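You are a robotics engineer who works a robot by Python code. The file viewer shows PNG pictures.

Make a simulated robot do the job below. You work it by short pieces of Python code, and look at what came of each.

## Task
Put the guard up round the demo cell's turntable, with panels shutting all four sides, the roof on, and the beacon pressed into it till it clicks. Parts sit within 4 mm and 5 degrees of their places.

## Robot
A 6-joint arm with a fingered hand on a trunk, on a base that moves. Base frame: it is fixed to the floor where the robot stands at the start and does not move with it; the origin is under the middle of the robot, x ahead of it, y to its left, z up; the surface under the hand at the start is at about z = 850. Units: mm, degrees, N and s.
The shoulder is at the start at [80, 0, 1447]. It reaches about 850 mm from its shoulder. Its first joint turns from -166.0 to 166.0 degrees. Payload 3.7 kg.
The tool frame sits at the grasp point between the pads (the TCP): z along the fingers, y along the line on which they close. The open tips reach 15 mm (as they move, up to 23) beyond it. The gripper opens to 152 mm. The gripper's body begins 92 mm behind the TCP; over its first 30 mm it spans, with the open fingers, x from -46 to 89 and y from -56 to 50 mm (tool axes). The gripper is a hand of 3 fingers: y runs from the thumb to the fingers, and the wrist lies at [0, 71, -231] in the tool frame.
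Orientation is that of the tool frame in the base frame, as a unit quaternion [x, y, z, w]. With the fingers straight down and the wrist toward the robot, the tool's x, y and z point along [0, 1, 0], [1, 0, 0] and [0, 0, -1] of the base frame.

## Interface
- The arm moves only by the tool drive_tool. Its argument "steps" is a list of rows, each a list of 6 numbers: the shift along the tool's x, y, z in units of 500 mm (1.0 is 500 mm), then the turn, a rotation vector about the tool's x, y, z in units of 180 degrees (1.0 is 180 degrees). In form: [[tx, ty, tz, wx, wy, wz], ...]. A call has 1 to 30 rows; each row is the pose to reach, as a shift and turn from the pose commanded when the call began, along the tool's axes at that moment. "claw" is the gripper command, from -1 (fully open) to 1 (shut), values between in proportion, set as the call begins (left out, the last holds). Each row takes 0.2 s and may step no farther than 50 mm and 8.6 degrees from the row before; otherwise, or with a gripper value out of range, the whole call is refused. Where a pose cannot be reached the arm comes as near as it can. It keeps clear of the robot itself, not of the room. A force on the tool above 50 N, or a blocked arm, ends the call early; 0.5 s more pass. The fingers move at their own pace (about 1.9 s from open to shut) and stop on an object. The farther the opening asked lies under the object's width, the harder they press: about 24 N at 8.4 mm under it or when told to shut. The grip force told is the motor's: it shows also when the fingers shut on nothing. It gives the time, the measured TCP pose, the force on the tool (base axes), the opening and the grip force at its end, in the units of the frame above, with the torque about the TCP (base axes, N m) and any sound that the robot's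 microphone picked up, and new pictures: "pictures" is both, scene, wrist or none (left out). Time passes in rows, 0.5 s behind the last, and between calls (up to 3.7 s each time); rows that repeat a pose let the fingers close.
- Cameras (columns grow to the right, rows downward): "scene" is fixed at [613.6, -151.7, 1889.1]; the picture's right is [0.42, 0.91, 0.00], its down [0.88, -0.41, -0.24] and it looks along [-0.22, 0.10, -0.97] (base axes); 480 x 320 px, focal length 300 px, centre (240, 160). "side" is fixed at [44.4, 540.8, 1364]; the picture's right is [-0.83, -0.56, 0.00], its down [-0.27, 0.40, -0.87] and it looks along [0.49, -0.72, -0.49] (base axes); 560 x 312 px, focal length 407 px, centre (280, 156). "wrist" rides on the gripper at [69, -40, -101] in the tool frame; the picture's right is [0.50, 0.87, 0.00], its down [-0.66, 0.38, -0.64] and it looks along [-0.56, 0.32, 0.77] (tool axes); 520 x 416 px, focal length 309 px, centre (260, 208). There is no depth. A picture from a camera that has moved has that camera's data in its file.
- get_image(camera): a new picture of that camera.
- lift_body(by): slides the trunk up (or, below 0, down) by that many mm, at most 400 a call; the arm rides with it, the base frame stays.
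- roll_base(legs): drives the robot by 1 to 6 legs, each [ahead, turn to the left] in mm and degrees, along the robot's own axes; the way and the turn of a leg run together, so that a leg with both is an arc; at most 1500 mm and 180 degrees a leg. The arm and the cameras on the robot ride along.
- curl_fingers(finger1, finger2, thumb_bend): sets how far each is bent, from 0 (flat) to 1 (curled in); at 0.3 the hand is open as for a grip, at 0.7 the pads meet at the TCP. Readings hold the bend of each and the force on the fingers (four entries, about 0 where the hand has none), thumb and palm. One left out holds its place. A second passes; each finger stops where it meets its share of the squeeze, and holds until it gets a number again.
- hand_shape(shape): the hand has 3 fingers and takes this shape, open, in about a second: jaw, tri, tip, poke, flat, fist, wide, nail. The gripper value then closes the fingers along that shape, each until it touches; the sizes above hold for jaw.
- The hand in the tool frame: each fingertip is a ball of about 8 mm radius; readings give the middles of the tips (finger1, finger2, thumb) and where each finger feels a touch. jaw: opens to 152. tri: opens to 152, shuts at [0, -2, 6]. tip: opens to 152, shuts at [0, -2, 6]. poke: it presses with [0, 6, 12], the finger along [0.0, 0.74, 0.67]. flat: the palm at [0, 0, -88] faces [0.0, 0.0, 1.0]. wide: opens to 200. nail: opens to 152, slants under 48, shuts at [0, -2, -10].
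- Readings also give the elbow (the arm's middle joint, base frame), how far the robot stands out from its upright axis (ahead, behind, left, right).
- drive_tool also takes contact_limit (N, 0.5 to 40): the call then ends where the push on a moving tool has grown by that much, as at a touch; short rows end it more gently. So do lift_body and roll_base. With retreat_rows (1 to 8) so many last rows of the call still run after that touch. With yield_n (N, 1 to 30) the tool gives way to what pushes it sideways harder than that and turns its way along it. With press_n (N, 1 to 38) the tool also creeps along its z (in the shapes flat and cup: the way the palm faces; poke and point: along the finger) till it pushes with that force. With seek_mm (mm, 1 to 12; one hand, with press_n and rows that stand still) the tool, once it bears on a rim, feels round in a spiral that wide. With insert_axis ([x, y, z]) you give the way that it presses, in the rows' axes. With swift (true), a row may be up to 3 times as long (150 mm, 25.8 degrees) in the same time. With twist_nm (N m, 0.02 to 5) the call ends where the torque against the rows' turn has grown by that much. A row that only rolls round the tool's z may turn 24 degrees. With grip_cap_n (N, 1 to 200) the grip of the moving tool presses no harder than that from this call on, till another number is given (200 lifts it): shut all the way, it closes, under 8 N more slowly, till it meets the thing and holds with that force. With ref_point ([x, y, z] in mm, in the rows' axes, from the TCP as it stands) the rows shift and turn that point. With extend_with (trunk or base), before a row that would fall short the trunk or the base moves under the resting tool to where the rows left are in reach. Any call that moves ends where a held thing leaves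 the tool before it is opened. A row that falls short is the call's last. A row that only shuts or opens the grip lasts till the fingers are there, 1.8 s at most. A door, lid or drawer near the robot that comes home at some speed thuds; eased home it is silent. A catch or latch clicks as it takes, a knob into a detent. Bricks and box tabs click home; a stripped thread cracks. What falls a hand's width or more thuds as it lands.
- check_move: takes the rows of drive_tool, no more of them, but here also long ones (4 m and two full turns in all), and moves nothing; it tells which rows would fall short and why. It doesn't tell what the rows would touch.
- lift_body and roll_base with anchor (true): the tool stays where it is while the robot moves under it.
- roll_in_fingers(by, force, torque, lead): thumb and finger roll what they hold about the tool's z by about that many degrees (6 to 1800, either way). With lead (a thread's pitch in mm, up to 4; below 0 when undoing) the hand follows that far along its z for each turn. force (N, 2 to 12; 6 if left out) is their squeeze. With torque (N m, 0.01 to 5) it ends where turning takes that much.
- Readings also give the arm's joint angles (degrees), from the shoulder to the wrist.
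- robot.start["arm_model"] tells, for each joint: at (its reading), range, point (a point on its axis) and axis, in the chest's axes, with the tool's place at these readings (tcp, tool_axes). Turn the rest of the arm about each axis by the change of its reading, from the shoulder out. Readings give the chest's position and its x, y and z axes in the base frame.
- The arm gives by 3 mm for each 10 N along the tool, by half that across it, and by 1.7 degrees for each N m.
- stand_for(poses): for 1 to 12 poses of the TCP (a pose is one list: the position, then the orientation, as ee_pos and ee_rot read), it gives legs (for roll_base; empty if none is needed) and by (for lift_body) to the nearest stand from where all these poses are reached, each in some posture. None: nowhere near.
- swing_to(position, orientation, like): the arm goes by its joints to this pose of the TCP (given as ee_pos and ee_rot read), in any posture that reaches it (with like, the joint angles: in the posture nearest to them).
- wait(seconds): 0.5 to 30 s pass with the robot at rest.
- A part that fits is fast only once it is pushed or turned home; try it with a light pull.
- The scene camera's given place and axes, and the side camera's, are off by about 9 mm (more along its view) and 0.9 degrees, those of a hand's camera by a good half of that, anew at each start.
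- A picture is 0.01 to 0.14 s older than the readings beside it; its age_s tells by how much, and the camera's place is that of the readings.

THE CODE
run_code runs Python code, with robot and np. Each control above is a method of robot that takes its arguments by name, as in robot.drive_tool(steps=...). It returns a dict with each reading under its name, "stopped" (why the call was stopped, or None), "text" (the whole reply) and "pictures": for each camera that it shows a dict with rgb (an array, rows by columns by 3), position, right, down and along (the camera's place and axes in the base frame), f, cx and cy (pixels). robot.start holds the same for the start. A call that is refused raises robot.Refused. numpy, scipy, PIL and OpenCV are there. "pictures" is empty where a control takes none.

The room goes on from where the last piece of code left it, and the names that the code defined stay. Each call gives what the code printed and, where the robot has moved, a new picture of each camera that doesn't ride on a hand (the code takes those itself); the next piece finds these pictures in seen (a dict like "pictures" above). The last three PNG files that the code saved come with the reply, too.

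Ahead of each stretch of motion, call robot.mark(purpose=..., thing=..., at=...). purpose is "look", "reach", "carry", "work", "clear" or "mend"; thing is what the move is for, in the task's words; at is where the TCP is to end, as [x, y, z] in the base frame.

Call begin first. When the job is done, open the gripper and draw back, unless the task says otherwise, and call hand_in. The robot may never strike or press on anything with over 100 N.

Request:
begin()

```text
The code runs in /workdir/runs/start0.
clock: 0.0
ee_pos: [522.2, -117.1, 921.5]
ee_rot: [0.707, 0.707, -0.001, 0.0]
ft_force: [-0.5, 0.7, 0.6]
ft_torque: [-0.02, -0.03, 0.0]
finger_gap: 151.9
finger_force: 0.1
shape: jaw
bend: [0.3, 0.3, 0.3]
finger forces: [0.0, 0.0, 0.1, 0.0, 0.0, 0.1]
fingertips: [[73.1, 42.3, 5.9], [-73.2, 42.1, 6.7], [-0.3, -84.1, 5.4]]
joint angles: [12.9, 49.1, 0.0, 27.0, -9.1, -115.2, -13.8]
elbow: [354.2, -62.2, 1248.4]
trunk travel left (down, up): [-807.0, 33.0]
robot x, y, heading: [1.5, -0.3, -0.0]
stands out: [650.0, 268.0, 304.0, 304.0]
chest position: [-0.2, -1.1, 1447.0]
chest axes: [[1.0, 0.0, 0.0], [0.0, 1.0, 0.0], [0.0, 0.0, 1.0]]
at 0 s; pictures: scene, side
```

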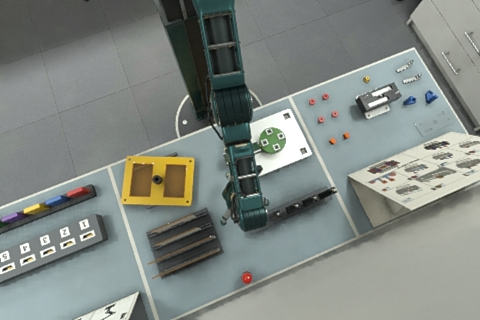

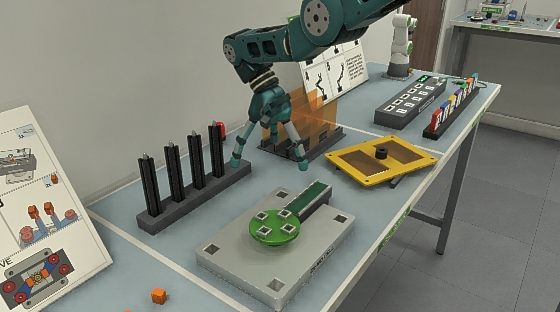

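```python
import numpy as np, cv2
from PIL import Image
print(robot.start.keys())
print(robot.start['text'])
print(robot.start['arm_model'])
P={}
for c in ['scene','side','wrist']:
    r=robot.get_image(camera=c)
    P[c]=r['pictures'][c]
    print(c,{k:v for k,v in P[c].items() if k!='rgb'})
def up(rgb,name,s=3,box=None):
    im=Image.fromarray(rgb)
    if box: im=im.crop(box)
    im=im.resize((im.width*s,im.height*s),Image.BICUBIC); im.save(name)
up(P['scene']['rgb'],'a_scene.png',5,(100,90,360,310))
up(P['side']['rgb'],'a_side.png',4,(120,60,460,312))
up(P['wrist']['rgb'],'a_wrist.png',2)
```

```text
dict_keys(['stopped', 'text', 'clock', 'ee_pos', 'ee_rot', 'ft_force', 'ft_torque', 'finger_gap', 'finger_force', 'shape', 'bend', 'finger forces', 'fingertips', 'joint angles', 'elbow', 'trunk travel left (down, up)', 'robot x, y, heading', 'stands out', 'chest position', 'chest axes', 'pictures', 'arm_model'])
clock: 0.0
ee_pos: [522.2, -117.1, 921.5]
ee_rot: [0.707, 0.707, -0.001, 0.0]
ft_force: [-0.5, 0.7, 0.6]
ft_torque: [-0.02, -0.03, 0.0]
finger_gap: 151.9
finger_force: 0.1
shape: jaw
bend: [0.3, 0.3, 0.3]
finger forces: [0.0, 0.0, 0.1, 0.0, 0.0, 0.1]
fingertips: [[73.1, 42.3, 5.9], [-73.2, 42.1, 6.7], [-0.3, -84.1, 5.4]]
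joint angles: [12.9, 49.1, 0.0, 27.0, -9.1, -115.2, -13.8]
elbow: [354.2, -62.2, 1248.4]
trunk travel left (down, up): [-807.0, 33.0]
robot x, y, heading: [1.5, -0.3, -0.0]
stands out: [650.0, 268.0, 304.0, 304.0]
chest position: [-0.2, -1.1, 1447.0]
chest axes: [[1.0, 0.0, 0.0], [0.0, 1.0, 0.0], [0.0, 0.0, 1.0]]
{'at': [12.86, 49.14, 0.0, 27.02, -9.1, -115.17, -13.81], 'range': [[-164.0, 164.0], [-66.0, 124.0], [0.0, 0.0], [2.0, 147.0], [-164.0, 164.0], [-115.0, 55.0], [-172.0, 172.0]], 'point': [[79.9, 0.1, 98.3], [79.9, 0.1, 0.1], [155.4, -17.2, -66.9], [354.0, -62.5, -196.7], [425.1, -78.7, -250.8], [593.5, -117.2, -293.3], [548.5, -117.2, -347.0]], 'axis': [[0.0, 0.0, -1.0], [-0.2226, -0.9749, 0.0], [0.0, 0.0, 0.0], [-0.2226, -0.9749, 0.0], [0.9466, -0.2161, -0.2392], [-0.1829, -0.9711, 0.1536], [-0.6428, -0.0001, -0.766]], 'slides': [False, False, False, False, False, False, False], 'tcp': [522.8, -117.2, -523.9], 'tool_axes': [[0.0, 1.0, -0.0001], [1.0, 0.0, 0.0], [0.0, -0.0001, -1.0]]}
scene {'position': array([ 613.6, -151.7, 1889.1]), 'right': array([0.4173, 0.9088, 0.    ]), 'down': array([ 0.8828, -0.4053, -0.2374]), 'along': array([-0.2158,  0.0991, -0.9714]), 'f': 300.5, 'cx': 240.0, 'cy': 160.0, 'age_s': 0.054}
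side {'position': array([  44.4,  540.8, 1364. ]), 'right': array([-0.8264, -0.5632,  0.    ]), 'down': array([-0.2738,  0.4018, -0.8738]), 'along': array([ 0.4921, -0.7221, -0.4862]), 'f': 407.4, 'cx': 280.0, 'cy': 156.0, 'age_s': 0.042}
wrist {'position': array([ 483. ,  -49.3, 1023.3]), 'right': array([8.661e-01, 4.998e-01, 3.000e-04]), 'down': array([ 0.3829, -0.6639,  0.6425]), 'along': array([ 0.3213, -0.5564, -0.7663]), 'f': 309.2, 'cx': 260.0, 'cy': 208.0, 'age_s': 0.045}
at 0 s; pictures: a_scene.png, a_side.png, a_wrist.png
```

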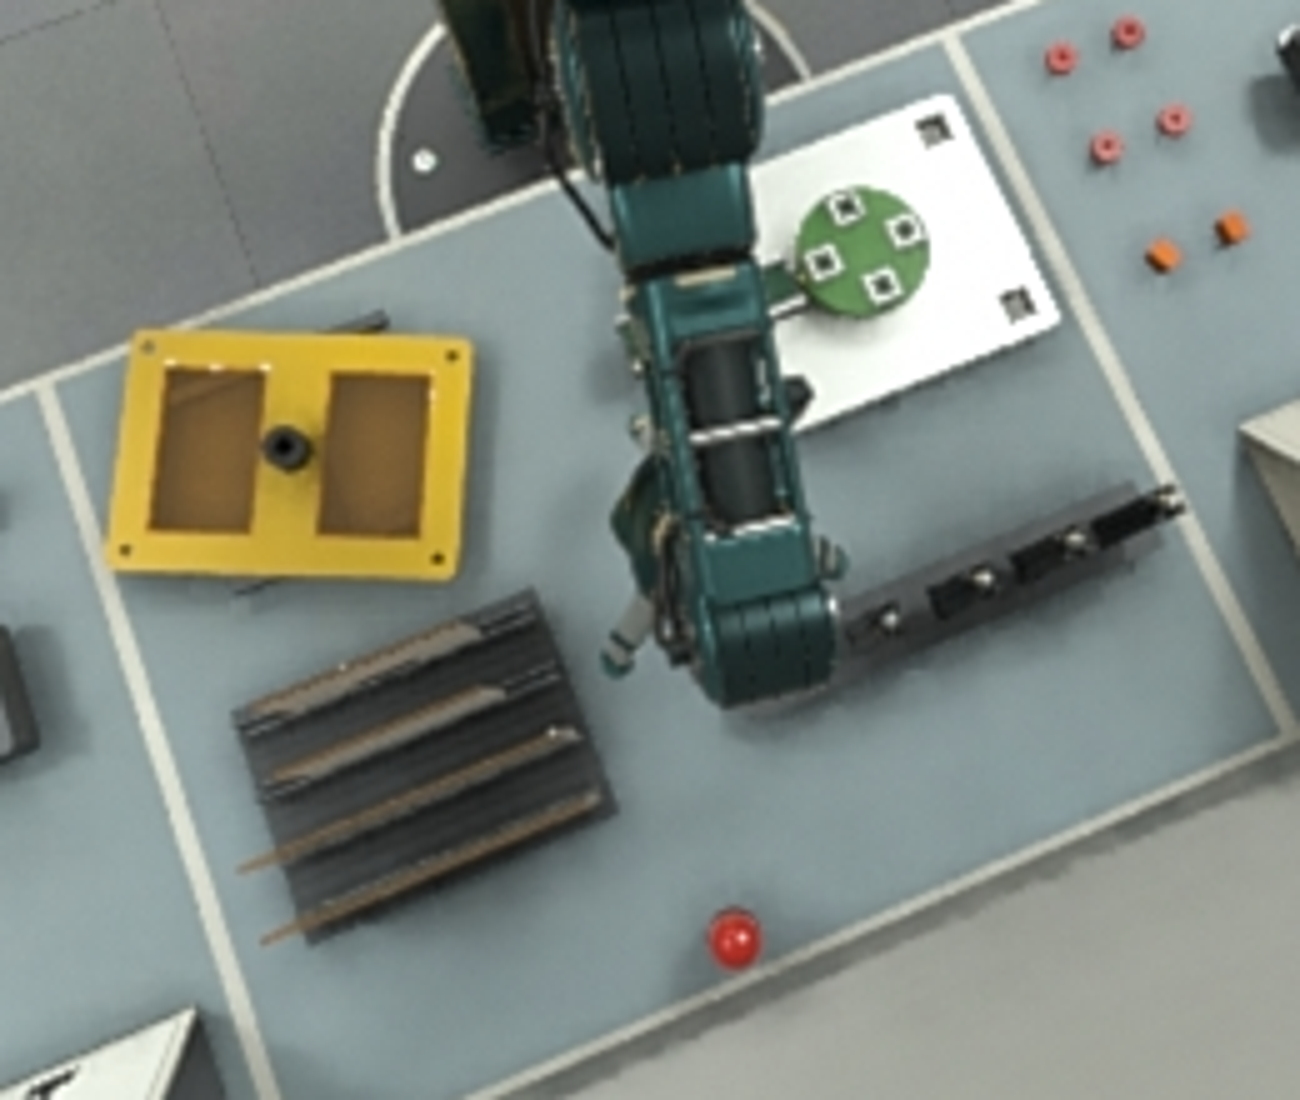

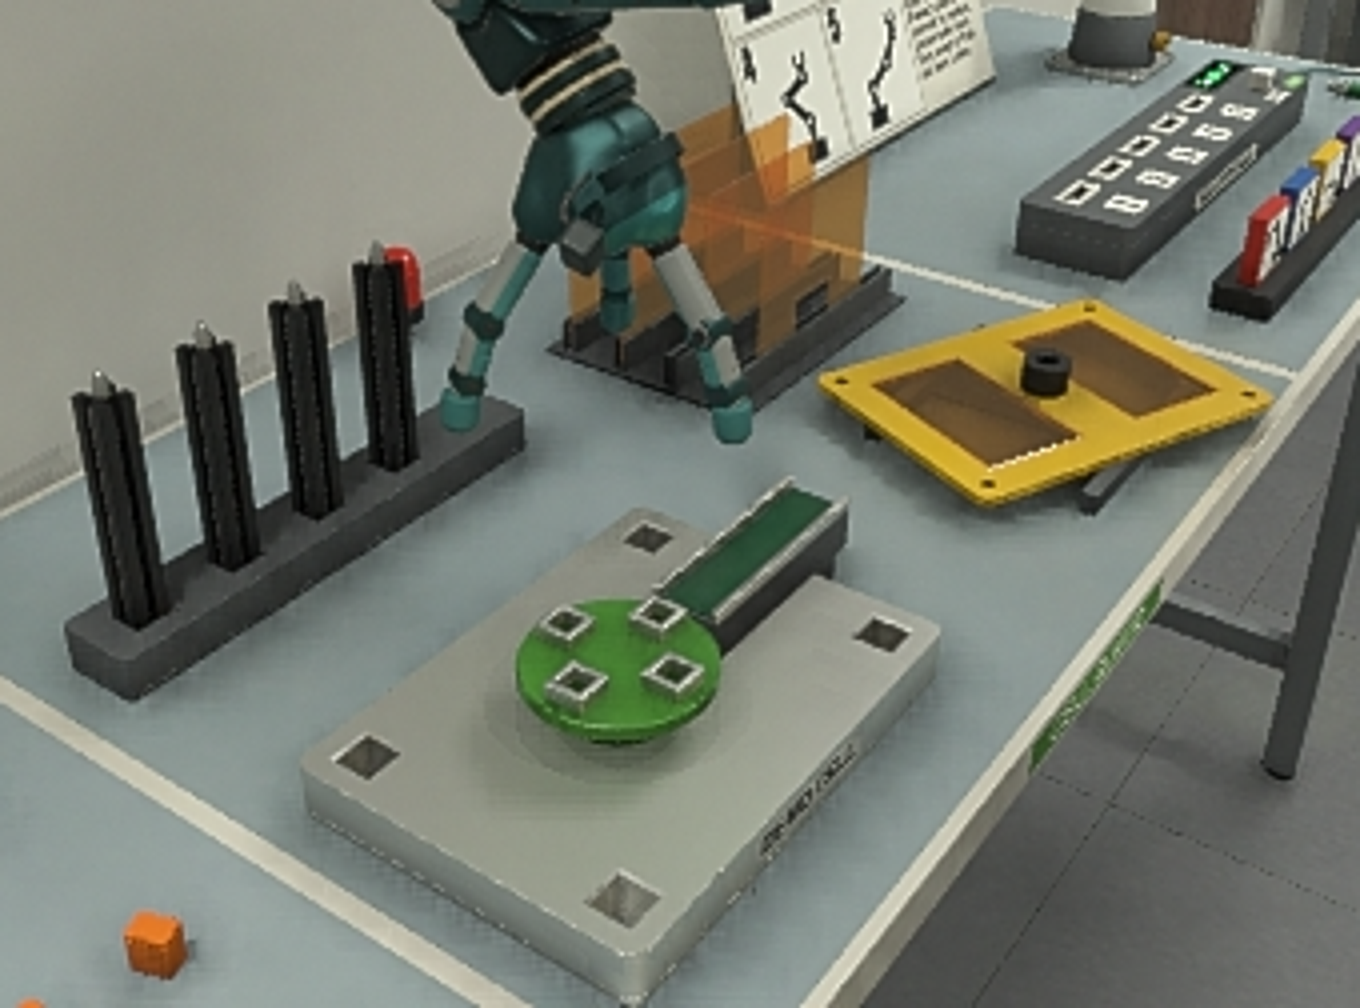

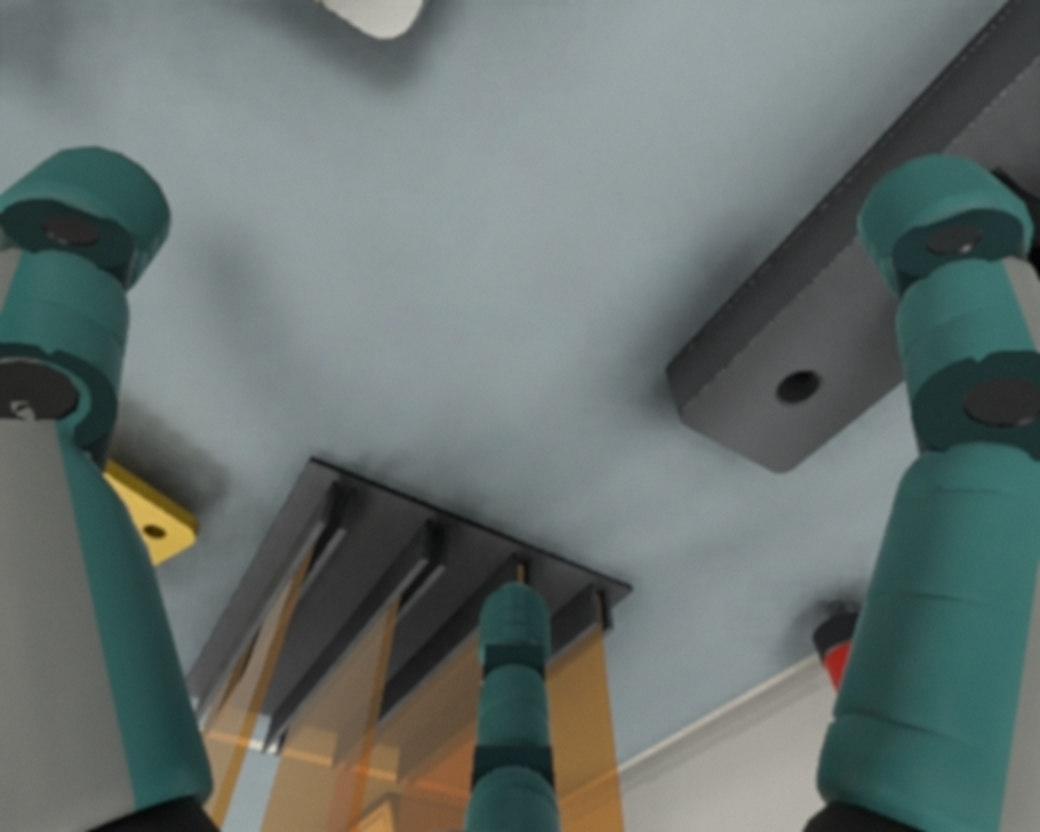

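```python
from scipy.spatial.transform import Rotation as Rot
def grab(c,n=8):
    acc=None
    for i in range(n):
        p=robot.get_image(camera=c)['pictures'][c]
        acc=p['rgb'].astype(float) if acc is None else acc+p['rgb']
    p=dict(p); p['rgb']=np.clip(acc/n+0.5,0,255).astype(np.uint8); return p
def ray(p,u,v):
    d=np.array(p['along'])+np.array(p['right'])*(u-p['cx'])/p['f']+np.array(p['down'])*(v-p['cy'])/p['f']
    return np.array(p['position'],float),d/np.linalg.norm(d)
def onz(p,u,v,z):
    o,d=ray(p,u,v); return o+d*(z-o[2])/d[2]
def proj(p,X):
    X=np.array(X,float)-p['position']; z=X@p['along']
    return np.stack([p['cx']+p['f']*(X@p['right'])/z,p['cy']+p['f']*(X@p['down'])/z],-1)
def tri(obs):
    A=np.zeros((3,3));b=np.zeros(3)
    for p,u,v in obs:
        o,d=ray(p,u,v);M=np.eye(3)-np.outer(d,d);A+=M;b+=M@o
    X=np.linalg.solve(A,b)
    return X,[np.round(proj(p,X)-[u,v],1) for p,u,v in obs]
from PIL import ImageDraw
def crop(p,name,box,s=8,gamma=1.0,pts=None,step=10,lines=None):
    rgb=p['rgb'] if isinstance(p,dict) else p
    a=(255*(rgb/255.)**gamma).astype(np.uint8)
    im=Image.fromarray(a).crop(box); im=im.resize((im.width*s,im.height*s),Image.BICUBIC)
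    d=ImageDraw.Draw(im)
    for x in range((box[0]+step-1)//step*step,box[2],step):
        d.line([((x-box[0])*s,0),((x-box[0])*s,8)],fill=(255,255,0)); d.text(((x-box[0])*s+2,8),str(x),fill=(255,255,0))
    for y in range((box[1]+step-1)//step*step,box[3],step):
        d.line([(0,(y-box[1])*s),(8,(y-box[1])*s)],fill=(255,255,0)); d.text((10,(y-box[1])*s-4),str(y),fill=(255,255,0))
    if pts is not None:
        for u,v in pts:
            x=(u-box[0])*s;y=(v-box[1])*s
            d.line([(x-5,y),(x+5,y)],fill=(255,0,255));d.line([(x,y-5),(x,y+5)],fill=(255,0,255))
    if lines is not None:
        for L in lines:
            d.line([((u-box[0])*s,(v-box[1])*s) for u,v in L],fill=(255,0,255))
    im.save(name)
S0={c:grab(c,12) for c in ['scene','side','wrist']}
crop(S0['side'],'b1.png',(130,110,260,240),9,0.6)
crop(S0['side'],'b2.png',(245,75,365,175),10,0.8)
crop(S0['side'],'b3.png',(190,170,365,312),7,1.0)
```

```text
at 0 s; pictures: b1.png, b2.png, b3.png
```

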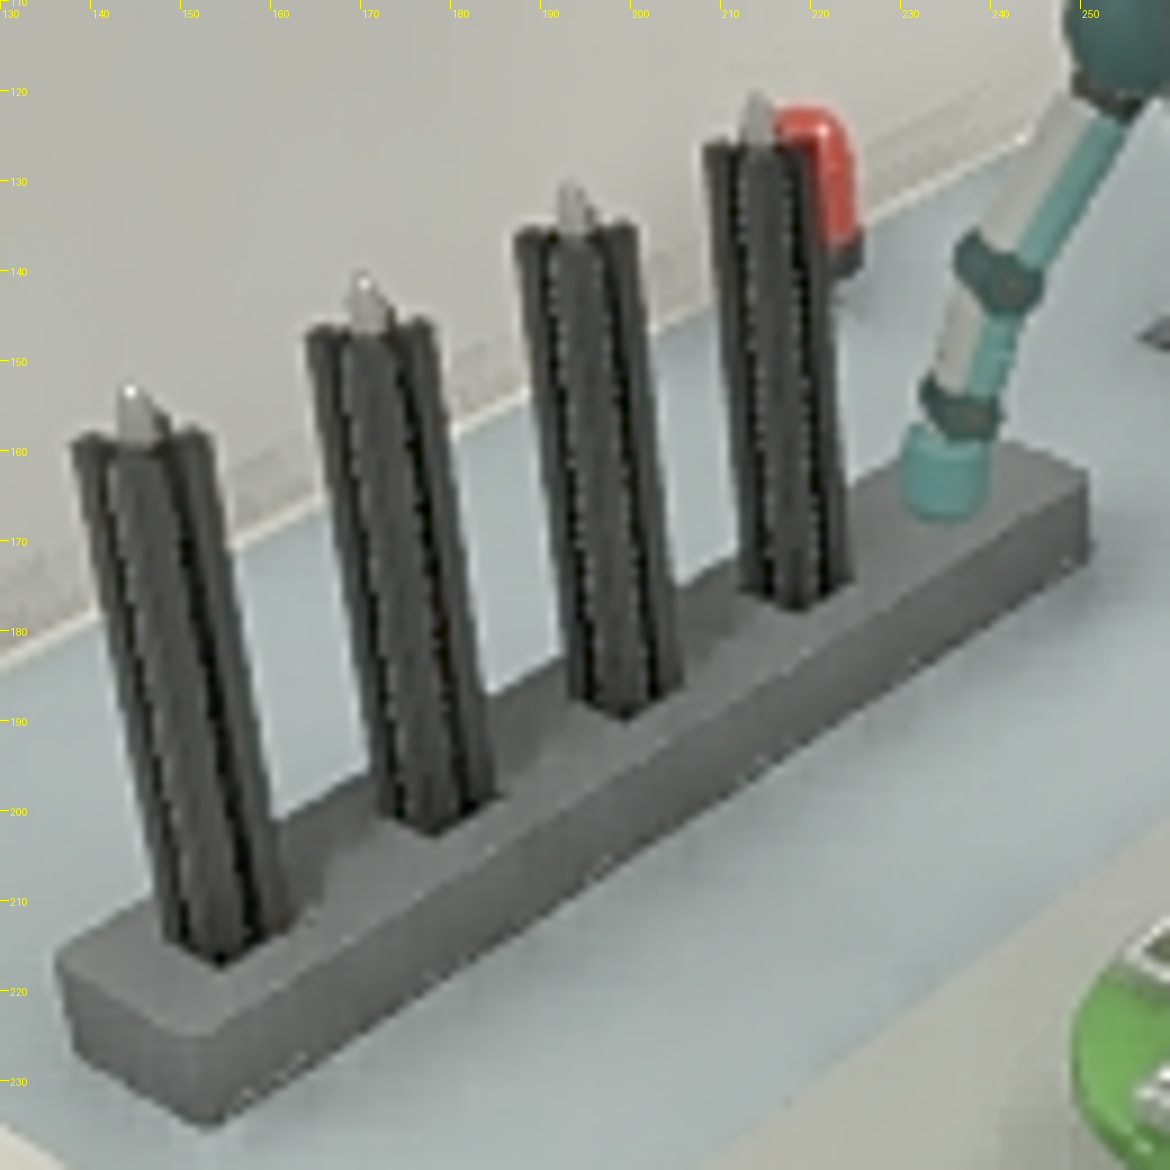

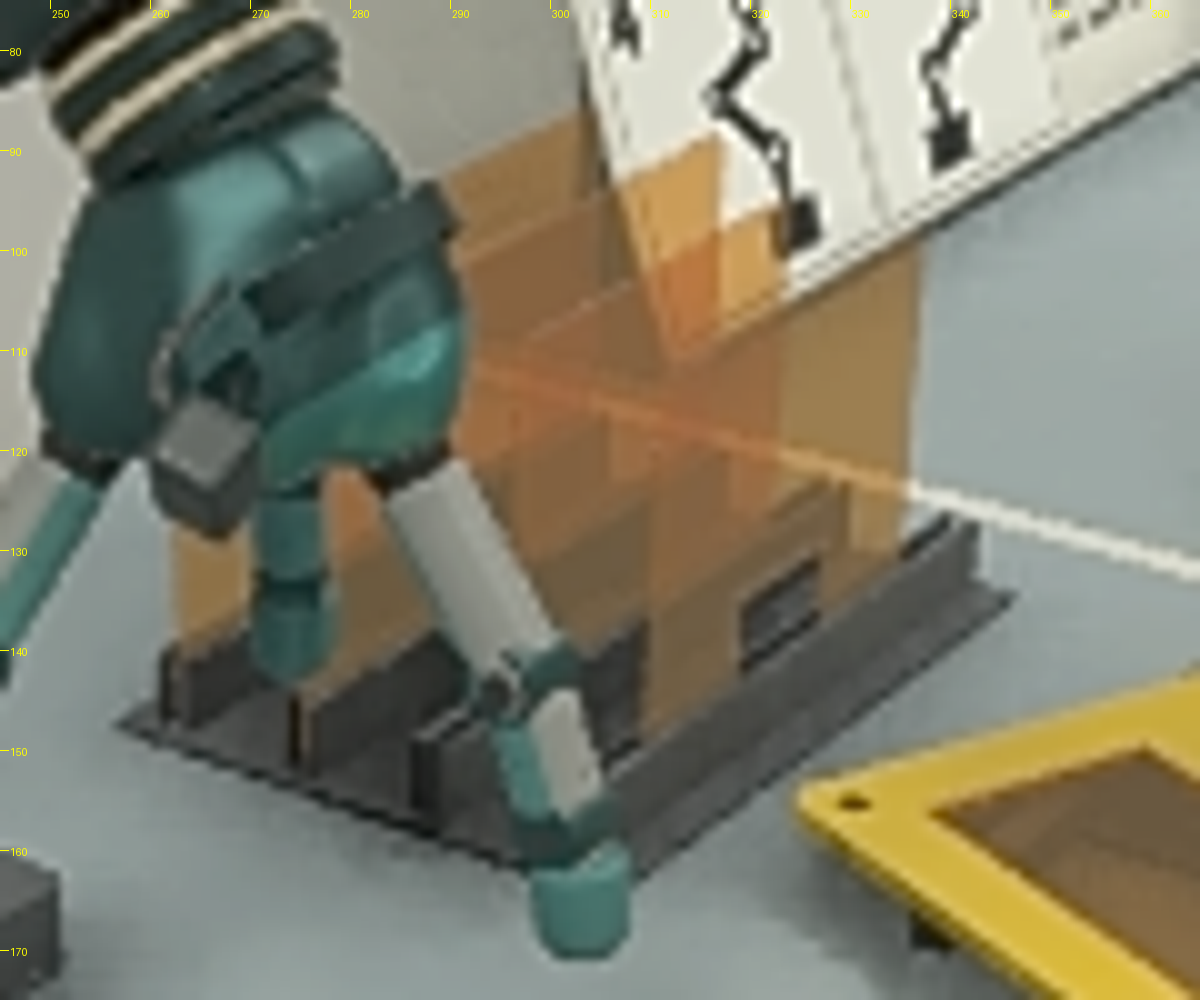

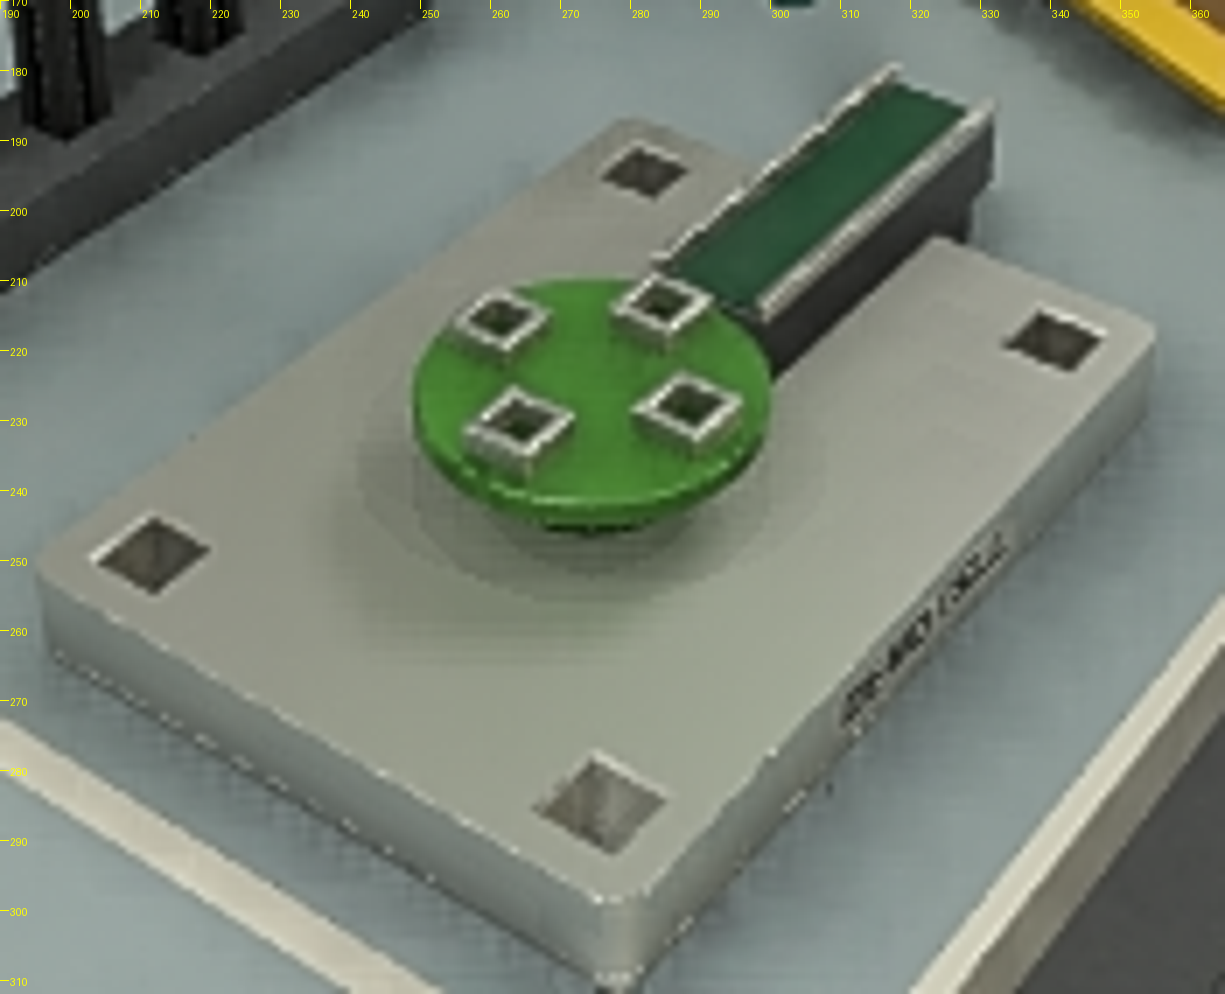

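```python
crop(S0['scene'],'b1.png',(235,100,345,240),9,1.0)
crop(S0['scene'],'b2.png',(115,145,260,295),8,0.8)
crop(S0['side'],'b3.png',(315,125,445,195),9,1.0)
```

```text
at 0 s; pictures: b1.png, b2.png, b3.png
```

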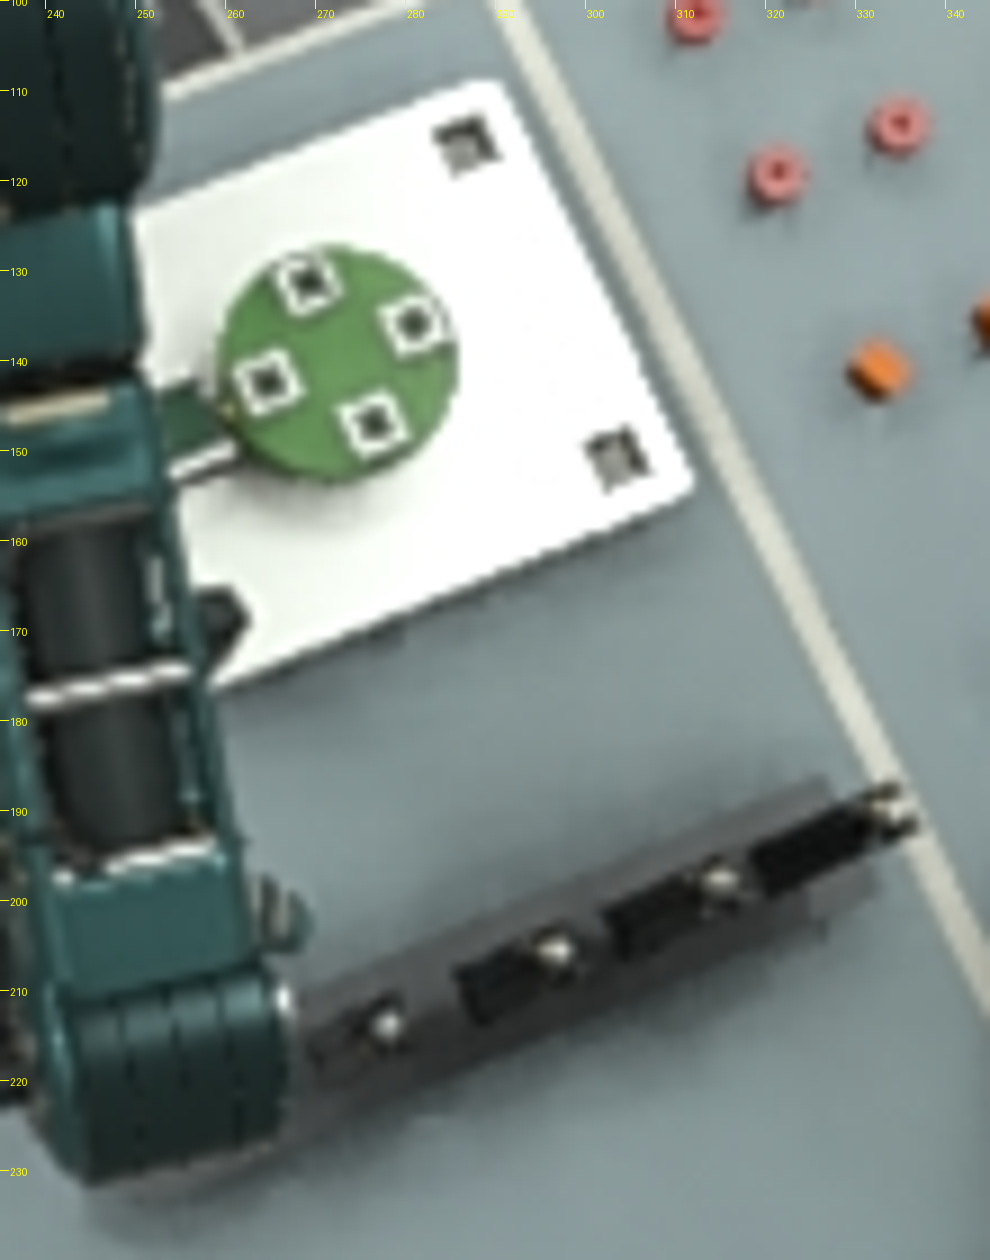

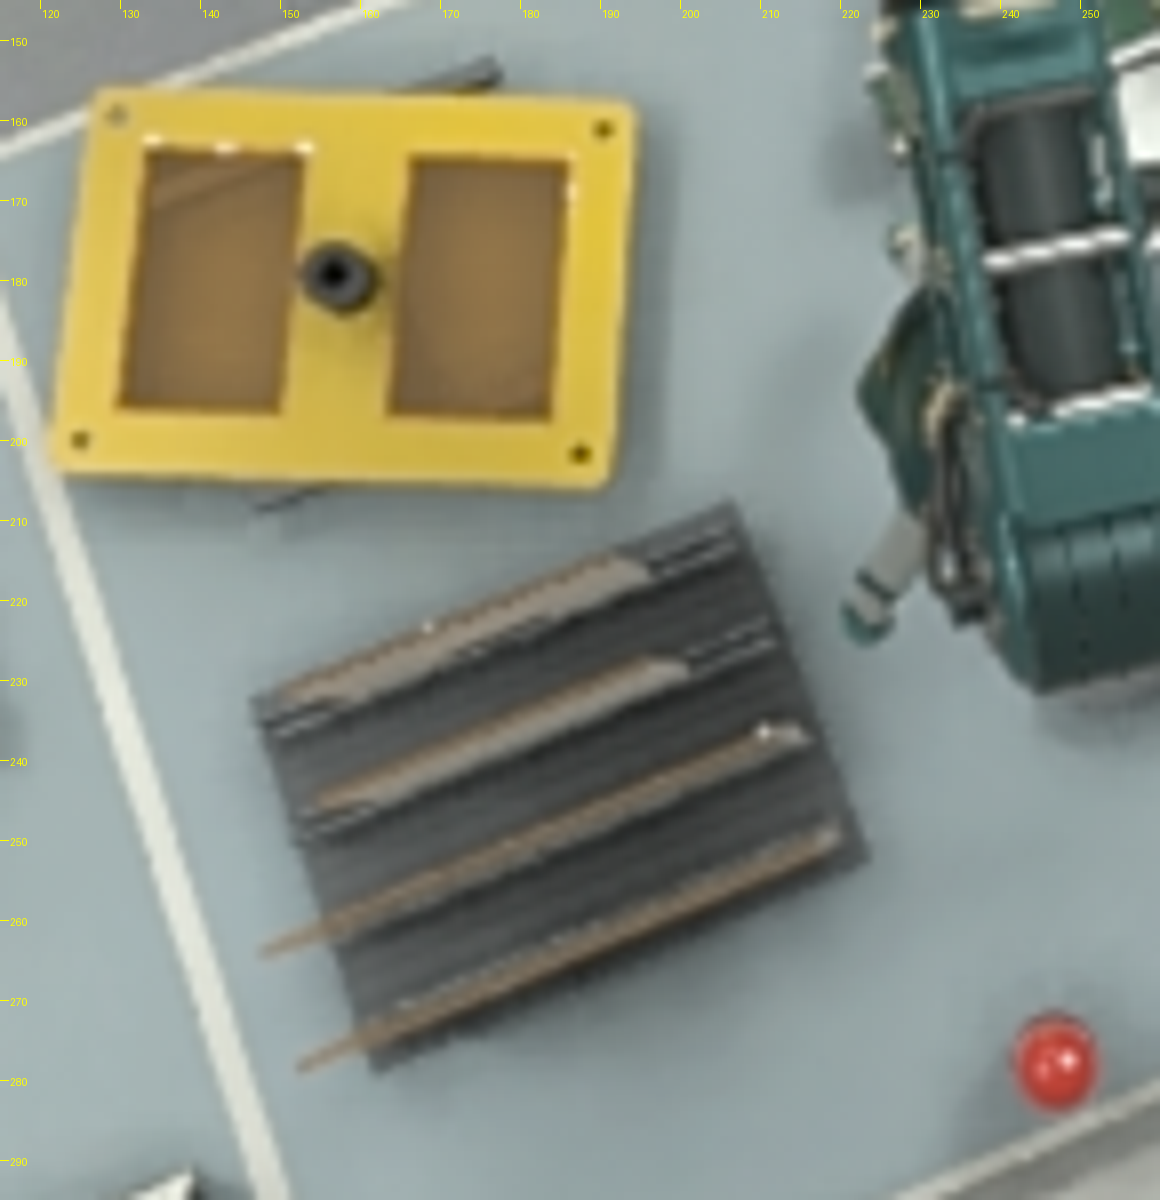

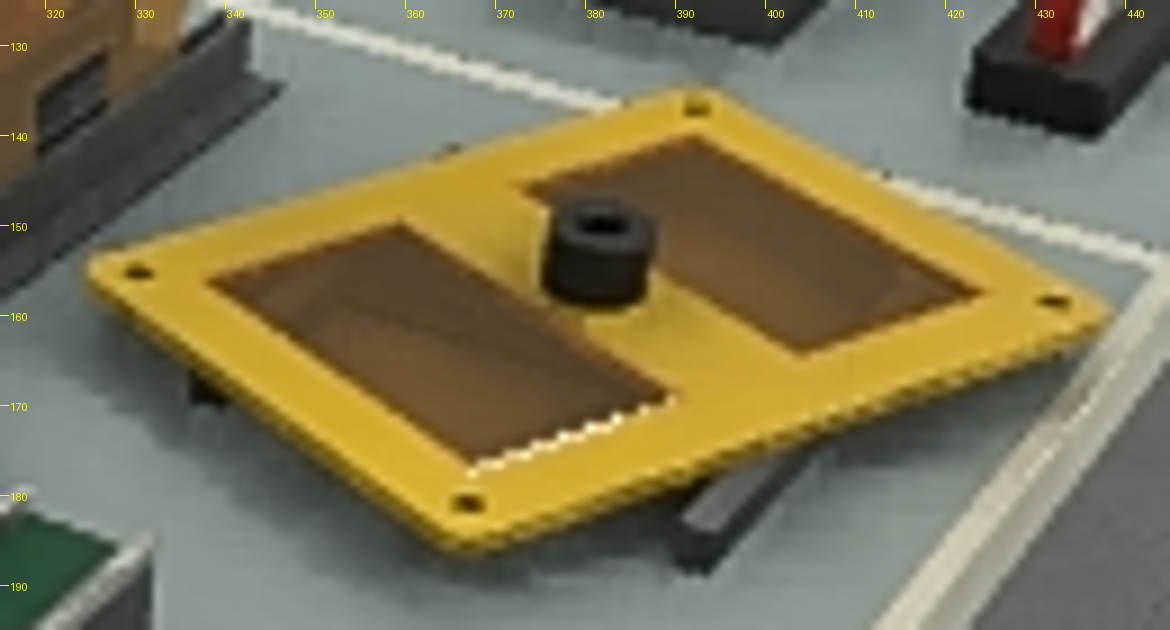

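```python
sc,sd,wr=S0['scene'],S0['side'],S0['wrist']
M={'A':[(sc,286.9,116.1),(sd,275.7,284.7)],'B':[(sc,303.6,151.0),(sd,211.4,249.3)],
'n1':[(sc,269.3,131.2),(sd,288.4,228.0)],'n2':[(sc,281,136),(sd,264.1,230.3)],'n3':[(sc,276.6,147),(sd,261.7,215.4)],'n4':[(sc,264.9,142.4),(sd,284.6,213.3)],
'p1':[(sc,333.9,190),(sd,144.7,152.9)],'p2':[(sc,315,197.8),(sd,170.6,140.2)],'p3':[(sc,296.7,205.6),(sd,193.4,129.7)],'p4':[(sc,278.1,213.8),(sd,214.1,120.0)],
'r1':[(sc,129.6,159.5),(sd,432,158.4)],'r2':[(sc,190.4,161.1),(sd,367,180.9)],'r3':[(sc,187.5,201.8),(sd,330.4,155.2),(wr,77,265.5)],'r4':[(sc,125,200),(sd,392.4,137.0)],
'col':[(sc,156.9,179.1),(sd,381.8,149.9)],
'k1':[(sc,115+731/8,145+499/8),(wr,156,229)],'k2':[(sc,115+870/8,145+858/8),(wr,316,293.5),(sd,245+113/10,75+724/10)],'k3':[(sc,115+248/8,145+697/8),(sd,245+1017/10,75+596/10)],
'beac':[(sc,115+1056/8,145+1062/8),(sd,219.5,124)]}
for k,v in M.items():
    X,e=tri(v);print(k,X.round(1),e)
for u,v in [(275.7,284.7),(211.4,249.3),(282.1,194.4),(340.6,218.7)]: print(onz(sd,u,v,875).round(1))
R0=Rot.from_quat(robot.start['ee_rot']).as_matrix();p0=np.array(robot.start['ee_pos'])
tips=np.array(robot.start['fingertips'])@R0.T+p0
print(tips,proj(sd,tips),proj(sc,tips),proj(wr,tips))
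```

```text
A [309.8 169.4 880.7] [array([-0.9, -0.4]), array([-2.2,  0.1])]
B [449.7 164.1 878.3] [array([-1. , -0.4]), array([-2.1,  0. ])]
n1 [344.9  79.1 915.9] [array([-0.7, -0.4]), array([-1.6,  0.1])]
n2 [376.5 107.4 915.5] [array([-0.9, -0.4]), array([-1.9,  0.1])]
n3 [404.9  76.4 915.3] [array([-1. , -0.5]), array([-2. ,  0.1])]
n4 [374.1  48.  915.3] [array([-0.8, -0.5]), array([-1.8,  0.1])]
p1 [ 613.4  147.2 1011.7] [array([-1.4, -0.4]), array([-2.4, -0.3])]
p2 [ 610.8   86.5 1012.5] [array([-1.1, -0.4]), array([-1.8, -0.2])]
p3 [ 608.6   28.  1012.2] [array([-1.1, -0.4]), array([-1.7, -0.1])]
p4 [ 606.9  -31.3 1011.9] [array([-1.1, -0.5]), array([-1.6, -0.1])]
r1 [ 226.4 -396.6  869.8] [array([0.4, 0.3]), array([ 0.8, -0.2])]
r2 [ 318.2 -206.9  870.4] [array([-0.1, -0.1]), array([-0.2,  0. ])]
r3 [ 448.4 -272.1  870.5] [array([-0.4,  1.1]), array([-1.2, -1.6]), array([-7. , -8.4])]
r4 [ 352.1 -459.2  867.7] [array([0.3, 0.2]), array([ 0.5, -0.1])]
col [ 335. -332.  889.] [array([0.1, 0. ]), array([ 0.2, -0.1])]
k1 [ 491.9 -218.5  865.5] [array([0.6, 0.8]), array([-5.1, -0.7])]
k2 [ 645.2 -227.1  854.8] [array([-0.5, -0. ]), array([ 0.9, -6.2]), array([-0.1, -1.8])]
k3 [ 478.2 -437.   849. ] [array([0.2, 0.1]), array([ 0.2, -0.1])]
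beac [ 740.6 -188.8  908.5] [array([-0.7, -0.4]), array([-0.9, -0. ])]
[310.2 162.8 875. ]
[449.5 159.4 875. ]
[441.8 -50.2 875. ]
[302.1 -45.4 875. ]
[[ 564.49153945  -44.00846055  915.43678707]
 [ 564.29055446 -190.30944554  914.84400204]
 [ 438.09244653 -117.40755347  916.21938834]] [[234.34764094 162.62581981]
 [272.73266524 138.2619652 ]
 [300.83776287 164.73384498]] [[264.04317187 204.79049026]
 [222.45149245 224.12418345]
 [227.18142385 178.92733363]] [[473.71269757  86.49759954]
 [259.82980641 298.7064819 ]
 [ 46.1935725   88.5132707 ]]
at 0 s; pictures: none, as the robot has not moved
```

```python
from scipy.optimize import least_squares
AM=robot.start['arm_model']
q0=np.array(AM['at']);PT=np.array(AM['point']);AX=np.array(AM['axis']);RG=np.array(AM['range'])
def fk(q,chest=np.array([0,-1,1447.]),pts=False):
    R=np.eye(3);t=np.zeros(3);out=[]
    for i in range(7):
        out.append(R@PT[i]+t+chest)
        if i==2: continue
        Ri=Rot.from_rotvec(AX[i]/np.linalg.norm(AX[i])*np.radians(q[i]-q0[i])).as_matrix()
        t=t+R@(PT[i]-Ri@PT[i]);R=R@Ri
    p=R@np.array(AM['tcp'])+t+chest
    Rt=R@np.array(AM['tool_axes']).T
    return (p,Rt,np.array(out)) if pts else (p,Rt)
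RD=np.array([[0,1,0],[1,0,0],[0,0,-1.]]).T
def Ryaw(a): return Rot.from_euler('z',a,degrees=True).as_matrix()@RD
idx=[0,1,3,4,5,6]
def ik(p,R,qi,cz=1447.):
    ch=np.array([0,-1,cz])
    def f(x):
        q=np.zeros(7);q[idx]=x;pp,RR=fk(q,ch)
        return np.r_[pp-p,Rot.from_matrix(RR@R.T).as_rotvec()*300]
    x0=np.clip(np.array(qi)[idx],RG[idx,0]+.01,RG[idx,1]-.01)
    s=least_squares(f,x0,bounds=(RG[idx,0],RG[idx,1]),max_nfev=60)
    q=np.zeros(7);q[idx]=s.x;return q,np.linalg.norm(s.fun)
places={'post':(610,60,995),'postup':(610,147,1060),'A':(308,165,995),'D':(302,-45,995),'Aup':(308,165,1130),'B':(450,160,995),'panel':(580,-330,985),'panelup':(650,-330,1130),'roof':(335,-332,885),'beacon':(740,-189,890)}
for cz in [1447,1347]:
  print('chest',cz)
  for k,p in places.items():
    s=k+': '
    for sg in [1,-1]:
        q=q0.copy()
        for a in range(0,181,30):
            q,e=ik(np.array(p),Ryaw(sg*a),q,cz)
            if a%90==0 and not(a==0 and sg<0): s+=f"\n    {sg*a}: {q[idx].round(0)} e={e:.1f}"
    print(s)
```

```text
chest 1447
post: 
    0: [  -6.   64.   13.    4. -114.    6.] e=28.1
    90: [-14.  67.   2. -39. -84. -67.] e=11.7
    180: [  -8.   66.    2.   -9.  -37. -167.] e=76.3
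    -90: [  1.  67.   2.  42. -77.  76.] e=23.6
    -180: [ -3.  65.   2.  10. -35. 172.] e=87.8
postup: 
    0: [ -14.   73.    7.   10. -115.   15.] e=25.1
    90: [-22.  74.   2. -37. -94. -64.] e=7.7
    180: [ -18.   73.    2.  -17.  -47. -154.] e=79.2
    -90: [ -8.  73.   2.  41. -78.  88.] e=36.5
    -180: [ -9.  72.   2.  12. -42. 172.] e=118.3
A: 
    0: [ -29.   58.    2.   19. -114.   28.] e=154.3
    90: [ -47.   57.    2.  -27. -109.  -41.] e=163.3
    180: [ -51.   55.    2.  -41.  -66. -110.] e=239.8
    -90: [-19.  55.   2.  44. -77.  92.] e=223.6
    -180: [-17.  51.   2.  19. -41. 172.] e=292.0
D: 
    0: [   9.   53.    2.   -6. -115.   -8.] e=184.4
    90: [-10.  51.   2. -41. -94. -68.] e=233.4
    180: [   2.   51.    2.  -10.  -47. -172.] e=298.4
    -90: [  29.   52.    2.   35. -103.   54.] e=214.9
    -180: [ 22.  52.   2.  24. -52. 145.] e=291.4
Aup: 
    0: [ -34.   68.    2.   22. -115.   40.] e=220.0
    90: [ -42.   69.    2.  -30. -115.  -55.] e=217.3
    180: [ -48.   74.    2.  -32.  -84. -128.] e=284.3
    -90: [-22.  73.   2.  39. -94. 109.] e=269.0
    -180: [-16.  72.   2.  14. -70. 172.] e=343.5
B: 
    0: [ -20.   64.    2.   13. -112.   20.] e=66.6
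    90: [ -32.   63.    2.  -33. -100.  -53.] e=90.0
    180: [ -30.   62.    2.  -28.  -51. -135.] e=166.3
    -90: [-13.  62.   2.  43. -77.  88.] e=131.8
    -180: [-13.  60.   2.  16. -40. 172.] e=202.7
panel: 
    0: [  30.   64.   13.  -20. -104.  -30.] e=71.4
    90: [  27.   62.   13.  -41.  -61. -102.] e=1.2
    180: [  24.   62.    2.  -24.  -22. -172.] e=144.0
    -90: [ 39.  64.  14.  31. -96.  49.] e=57.9
    -180: [ 38.  66.   2.  36. -42. 121.] e=13.2
panelup: 
    0: [  27.   77.   13.  -20. -115.  -31.] e=92.4
    90: [  24.   76.   13.  -38.  -72. -108.] e=19.5
    180: [  21.   78.    2.  -18.  -38. -172.] e=151.9
    -90: [  35.   77.   14.   33. -104.   59.] e=73.7
    -180: [ 33.  81.   2.  27. -51. 136.] e=0.0
roof: 
    0: [  45.   31.   54.  -30. -112.  -50.] e=0.0
    90: [  46.   11.   86.  -29.  -69. -132.] e=0.0
    180: [  26.   -2.   82.  -28.  -32. -172.] e=215.6
    -90: [  58.   35.   46.   22. -115.   36.] e=2.6
    -180: [ 61.  14.  82.  35. -77. 117.] e=0.0
beacon: 
    0: [ 15.  59.  13.  -9. -92. -13.] e=170.9
    90: [ 11.  56.  13. -45. -57. -79.] e=115.6
    180: [  12.   58.    2.  -16.  -12. -172.] e=104.6
    -90: [ 21.  57.  14.  37. -74.  57.] e=140.8
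    -180: [ 17.  55.  14.  25. -25. 143.] e=81.5
chest 1347
post: 
    0: [  -6.   77.    2.    4. -115.    7.] e=22.0
    90: [-14.  77.   2. -39. -94. -74.] e=34.9
    180: [  -8.   77.    2.   -7.  -51. -169.] e=101.1
    -90: [  1.  77.   2.  40. -87.  84.] e=47.2
    -180: [ -2.  76.   2.   9. -50. 172.] e=113.7
postup: 
    0: [ -14.   82.    2.   11. -115.   17.] e=49.2
    90: [ -22.   83.    2.  -37. -103.  -71.] e=21.8
    180: [ -18.   84.    2.  -14.  -59. -158.] e=93.8
    -90: [ -8.  83.   2.  40. -87.  96.] e=51.2
    -180: [ -9.  83.   2.  10. -56. 172.] e=135.8
A: 
    0: [ -32.   65.    2.   21. -115.   37.] e=201.4
    90: [ -44.   66.    2.  -29. -115.  -51.] e=202.5
    180: [ -49.   69.    2.  -34.  -80. -124.] e=275.8
    -90: [-21.  68.   2.  40. -90. 105.] e=260.2
    -180: [-16.  66.   2.  15. -63. 172.] e=333.4
D: 
    0: [  10.   59.    2.   -7. -115.  -12.] e=244.1
    90: [  -8.   64.    2.  -41. -106.  -81.] e=274.8
    180: [   1.   66.    2.   -9.  -68. -172.] e=338.5
    -90: [  27.   64.    2.   37. -115.   65.] e=255.5
    -180: [ 19.  67.   2.  16. -71. 157.] e=330.5
Aup: 
    0: [ -38.   78.    2.   26. -115.   53.] e=270.9
    90: [ -37.   80.    2.  -33. -115.  -69.] e=257.4
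    180: [ -46.   89.    2.  -29.  -97. -138.] e=294.9
    -90: [ -24.   88.    2.   38. -105.  120.] e=281.2
    -180: [-17.  89.   2.   8. -87. 172.] e=357.8
B: 
    0: [ -21.   71.    2.   15. -115.   25.] e=108.2
    90: [ -32.   73.    2.  -35. -111.  -61.] e=117.8
    180: [ -29.   74.    2.  -23.  -66. -144.] e=194.8
    -90: [-13.  73.   2.  40. -88.  98.] e=160.6
    -180: [-12.  73.   2.  13. -58. 172.] e=235.1
panel: 
    0: [  30.   73.   13.  -21. -115.  -34.] e=50.4
    90: [  27.   76.    2.  -39.  -66. -105.] e=20.8
    180: [  23.   72.    2.  -20.  -37. -172.] e=168.1
    -90: [  39.   72.   14.   32. -106.   55.] e=36.2
    -180: [ 38.  76.   2.  30. -53. 130.] e=38.3
panelup: 
    0: [  27.   90.    2.  -20. -115.  -32.] e=92.1
    90: [  24.   85.   13.  -36.  -80. -114.] e=14.7
    180: [  21.   88.    2.  -14.  -50. -172.] e=164.0
    -90: [  35.   86.   14.   35. -111.   64.] e=69.8
    -180: [ 33.  90.   2.  24. -60. 141.] e=4.7
roof: 
    0: [  46.   45.   40.  -31. -115.  -54.] e=63.1
    90: [  46.   14.  104.  -27.  -87. -142.] e=0.0
    180: [  22.   -7.  111.  -23.  -54. -172.] e=240.9
    -90: [  58.   64.    2.   21. -107.   31.] e=58.6
    -180: [ 62.  61.   2.  42. -66. 100.] e=131.1
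beacon: 
    0: [  14.   67.   13.  -10. -102.  -15.] e=141.7
    90: [ 11.  64.  13. -42. -66. -86.] e=81.5
    180: [  11.   67.    2.  -15.  -23. -172.] e=87.8
    -90: [ 21.  65.  14.  37. -83.  62.] e=108.9
    -180: [ 18.  63.  14.  19. -35. 151.] e=43.8
at 0 s; pictures: none, as the robot has not moved
```

```python
def rz(a): return Rot.from_euler('z',a,degrees=True).as_matrix()
def rax(ax,a): 
    ax=np.array(ax,float);return Rot.from_rotvec(ax/np.linalg.norm(ax)*np.radians(a)).as_matrix()
TA=np.array(AM['tool_axes']).T
Wt=TA.T@(PT[5]-np.array(AM['tcp']))
U=PT[3]-PT[1];F=PT[5]-PT[3];L1=np.linalg.norm(U);L2=np.linalg.norm(F)
aU=np.degrees(np.arctan2(U[2],np.hypot(*U[:2])));aF=np.degrees(np.arctan2(F[2],np.hypot(*F[:2])))
# zero wrist frame
Rw0=rax(AX[4],-q0[4])@rax(AX[5],-q0[5])@rax(AX[6],-q0[6])
ex=AX[4]/np.linalg.norm(AX[4]);ey=rax(AX[4],-q0[4])@AX[5];ey-=ex*(ex@ey);ey/=np.linalg.norm(ey);B=np.stack([ex,ey,np.cross(ex,ey)],1)
print(Wt,L1,L2,Rw0@AX[6],ex)
Tz=Rw0@TA
def wrap(a): return (a+180)%360-180
def aik(p,R,base=(0,-1,0),cz=1447.,lim=True):
    Rb=rz(base[2]);p=Rb.T@(np.array(p,float)-[base[0],base[1],cz]);R=Rb.T@R
    W=p+R@Wt-PT[1];r=np.hypot(W[0],W[1]);d=np.linalg.norm(W)
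    if d>L1+L2: return []
    q1=-np.degrees(np.arctan2(W[1],W[0]));el=np.degrees(np.arctan2(W[2],r))
    al=np.degrees(np.arccos(np.clip((L1**2+d*d-L2**2)/(2*L1*d),-1,1)));be=np.degrees(np.arccos(np.clip((L2**2+d*d-L1**2)/(2*L2*d),-1,1)))
    out=[]
    for s in [1,-1]:
        u=el-s*al;f=el+s*be
        q2=q0[1]+u-aU;q4=q0[3]+(f-u)-(aF-aU)
        Ra=rax(AX[0],q1-q0[0])@rax(AX[1],q2-q0[1]+q4-q0[3])
        Mw=B.T@Ra.T@R@Tz.T@B
        a,b,c=Rot.from_matrix(Mw).as_euler('XYX',degrees=True)
        for q5,q6,q7 in [(a,b,c),(wrap(a+180),-b,wrap(c+180))]:
            q=np.array([q1,q2,0,q4,q5,q6,q7])
            m=np.min(np.minimum(q-RG[:,0],RG[:,1]-q)[idx])
            if m>0 or not lim: out.append((q,m,L1+L2-d))
    return out
print(aik(p0,R0,lim=False))
import warnings;warnings.filterwarnings('ignore')
for z in [885,995,1130]:
  print('z',z,'chest 1475; relative yaw from -180 step 10')
  for r in range(200,721,40):
    s=''
    for a in range(-180,181,10):
        o=aik((80+r,-1,z),Ryaw(a),cz=1475)
        neg=any(q[5]<0 for q,_,_ in o);pos=any(q[5]>0 for q,_,_ in o)
        s+='B' if neg and pos else 'n' if neg else 'p' if pos else '.'
        if a%90==80: s+=' '
    print(r,s)
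```

```text
[-2.306e-02  7.070e+01 -2.306e+02] 343.19063215653193 263.9770823386 [ 0.94660061 -0.21612802 -0.23913138] [ 0.94661543 -0.21610352 -0.2392039 ]
[(array([ 12.72272228,  49.20695749,   0.        ,  26.47902131,
       170.94715621, 114.78826459, 166.4322323 ]), np.float64(-59.78826458510518), np.float64(3.826973309047844)), (array([  12.72272228,   49.20695749,    0.        ,   26.47902131,
         -9.05284379, -114.78826459,  -13.5677677 ]), np.float64(0.21173541489481806), np.float64(3.826973309047844)), (array([ 12.72272228,  60.48997083,   0.        ,   0.51074474,
       171.65226643, 100.2699695 , 168.75606921]), np.float64(-45.26996950490269), np.float64(3.826973309047844)), (array([  12.72272228,   60.48997083,    0.        ,    0.51074474,
         -8.34773357, -100.2699695 ,  -11.24393079]), np.float64(-1.4892552579673044), np.float64(3.826973309047844))]
z 885 chest 1475; relative yaw from -180 step 10
200 .nnnnnnnn nn....... ........n nnnnnnnnn .
240 .nnnnnnnn nnn...... .......nn nnnnnnnnn .
280 .nnnnnnnn nnn...... .......nn nnnnnnnnn .
320 .nnnnnnnn nnn...... .......nn nnnnnnnnn .
360 .nnnnnnnn nnnn..... ......nnn nnnnnnnnn .
400 .nnnnnnnn nnnnnnnnn nnnnnnnnn nnnnnnnnn .
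440 .nBnnnnnn nnnnn.... .....nnnn nnnnnnnBn .
480 .nBBnnnnn n........ ......... nnnnnnBBn .
520 .nBBBnB.. ......... ......... ...BnBBBn .
560 ......... ......... ......... ......... .
600 ......... ......... ......... ......... .
640 ......... ......... ......... ......... .
680 ......... ......... ......... ......... .
720 ......... ......... ......... ......... .
z 995 chest 1475; relative yaw from -180 step 10
200 .nnnnnnn. ......... ......... ..nnnnnnn .
240 .nnnnnnn. ......... ......... ..nnnnnnn .
280 .nnnnnnnn ......... ......... .nnnnnnnn .
320 .nnnnnnnn ......... ......... .nnnnnnnn .
360 .nnnnnnnn ......... ......... .nnnnnnnn .
400 .nnnnnnnn n........ ......... nnnnnnnnn .
440 .nnnnnnnn nn....... ........n nnnnnnnnn .
480 .nnnnnnnn nnn...... n......nn nnnnnnnnn .
520 .nnnnnnnn nnn...... .......nn nnnnnnnnn .
560 .nnnnnnnn ......... ......... .nnnnnnnn .
600 .nBBn.... ......... ......... .....nBBn .
640 ......... ......... ......... ......... .
680 ......... ......... ......... ......... .
720 ......... ......... ......... ......... .
z 1130 chest 1475; relative yaw from -180 step 10
200 ......... ......... ......... ......... .
240 ......... ......... ......... ......... .
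280 ......... ......... ......... ......... .
320 ..n...... ......... ......... .......n. .
360 ..nnn.... ......... ......... .....nnn. .
400 ..nnnn... ......... ......... ....nnnn. .
440 ..nnnnn.. ......... ......... ...nnnnn. .
480 .nnnnnnn. ......... ......... ..nnnnnnn .
520 .nnnnnnnn ......... ......... .nnnnnnnn .
560 .nnnnnnnn nnn...... .......nn nnnnnnnnn .
600 .nnnnnnnn ......... ......... .nnnnnnnn .
640 .nnnn.... ......... ......... .....nnnn .
680 ......... ......... ......... ......... .
720 ......... ......... ......... ......... .
at 0 s; pictures: none, as the robot has not moved
```

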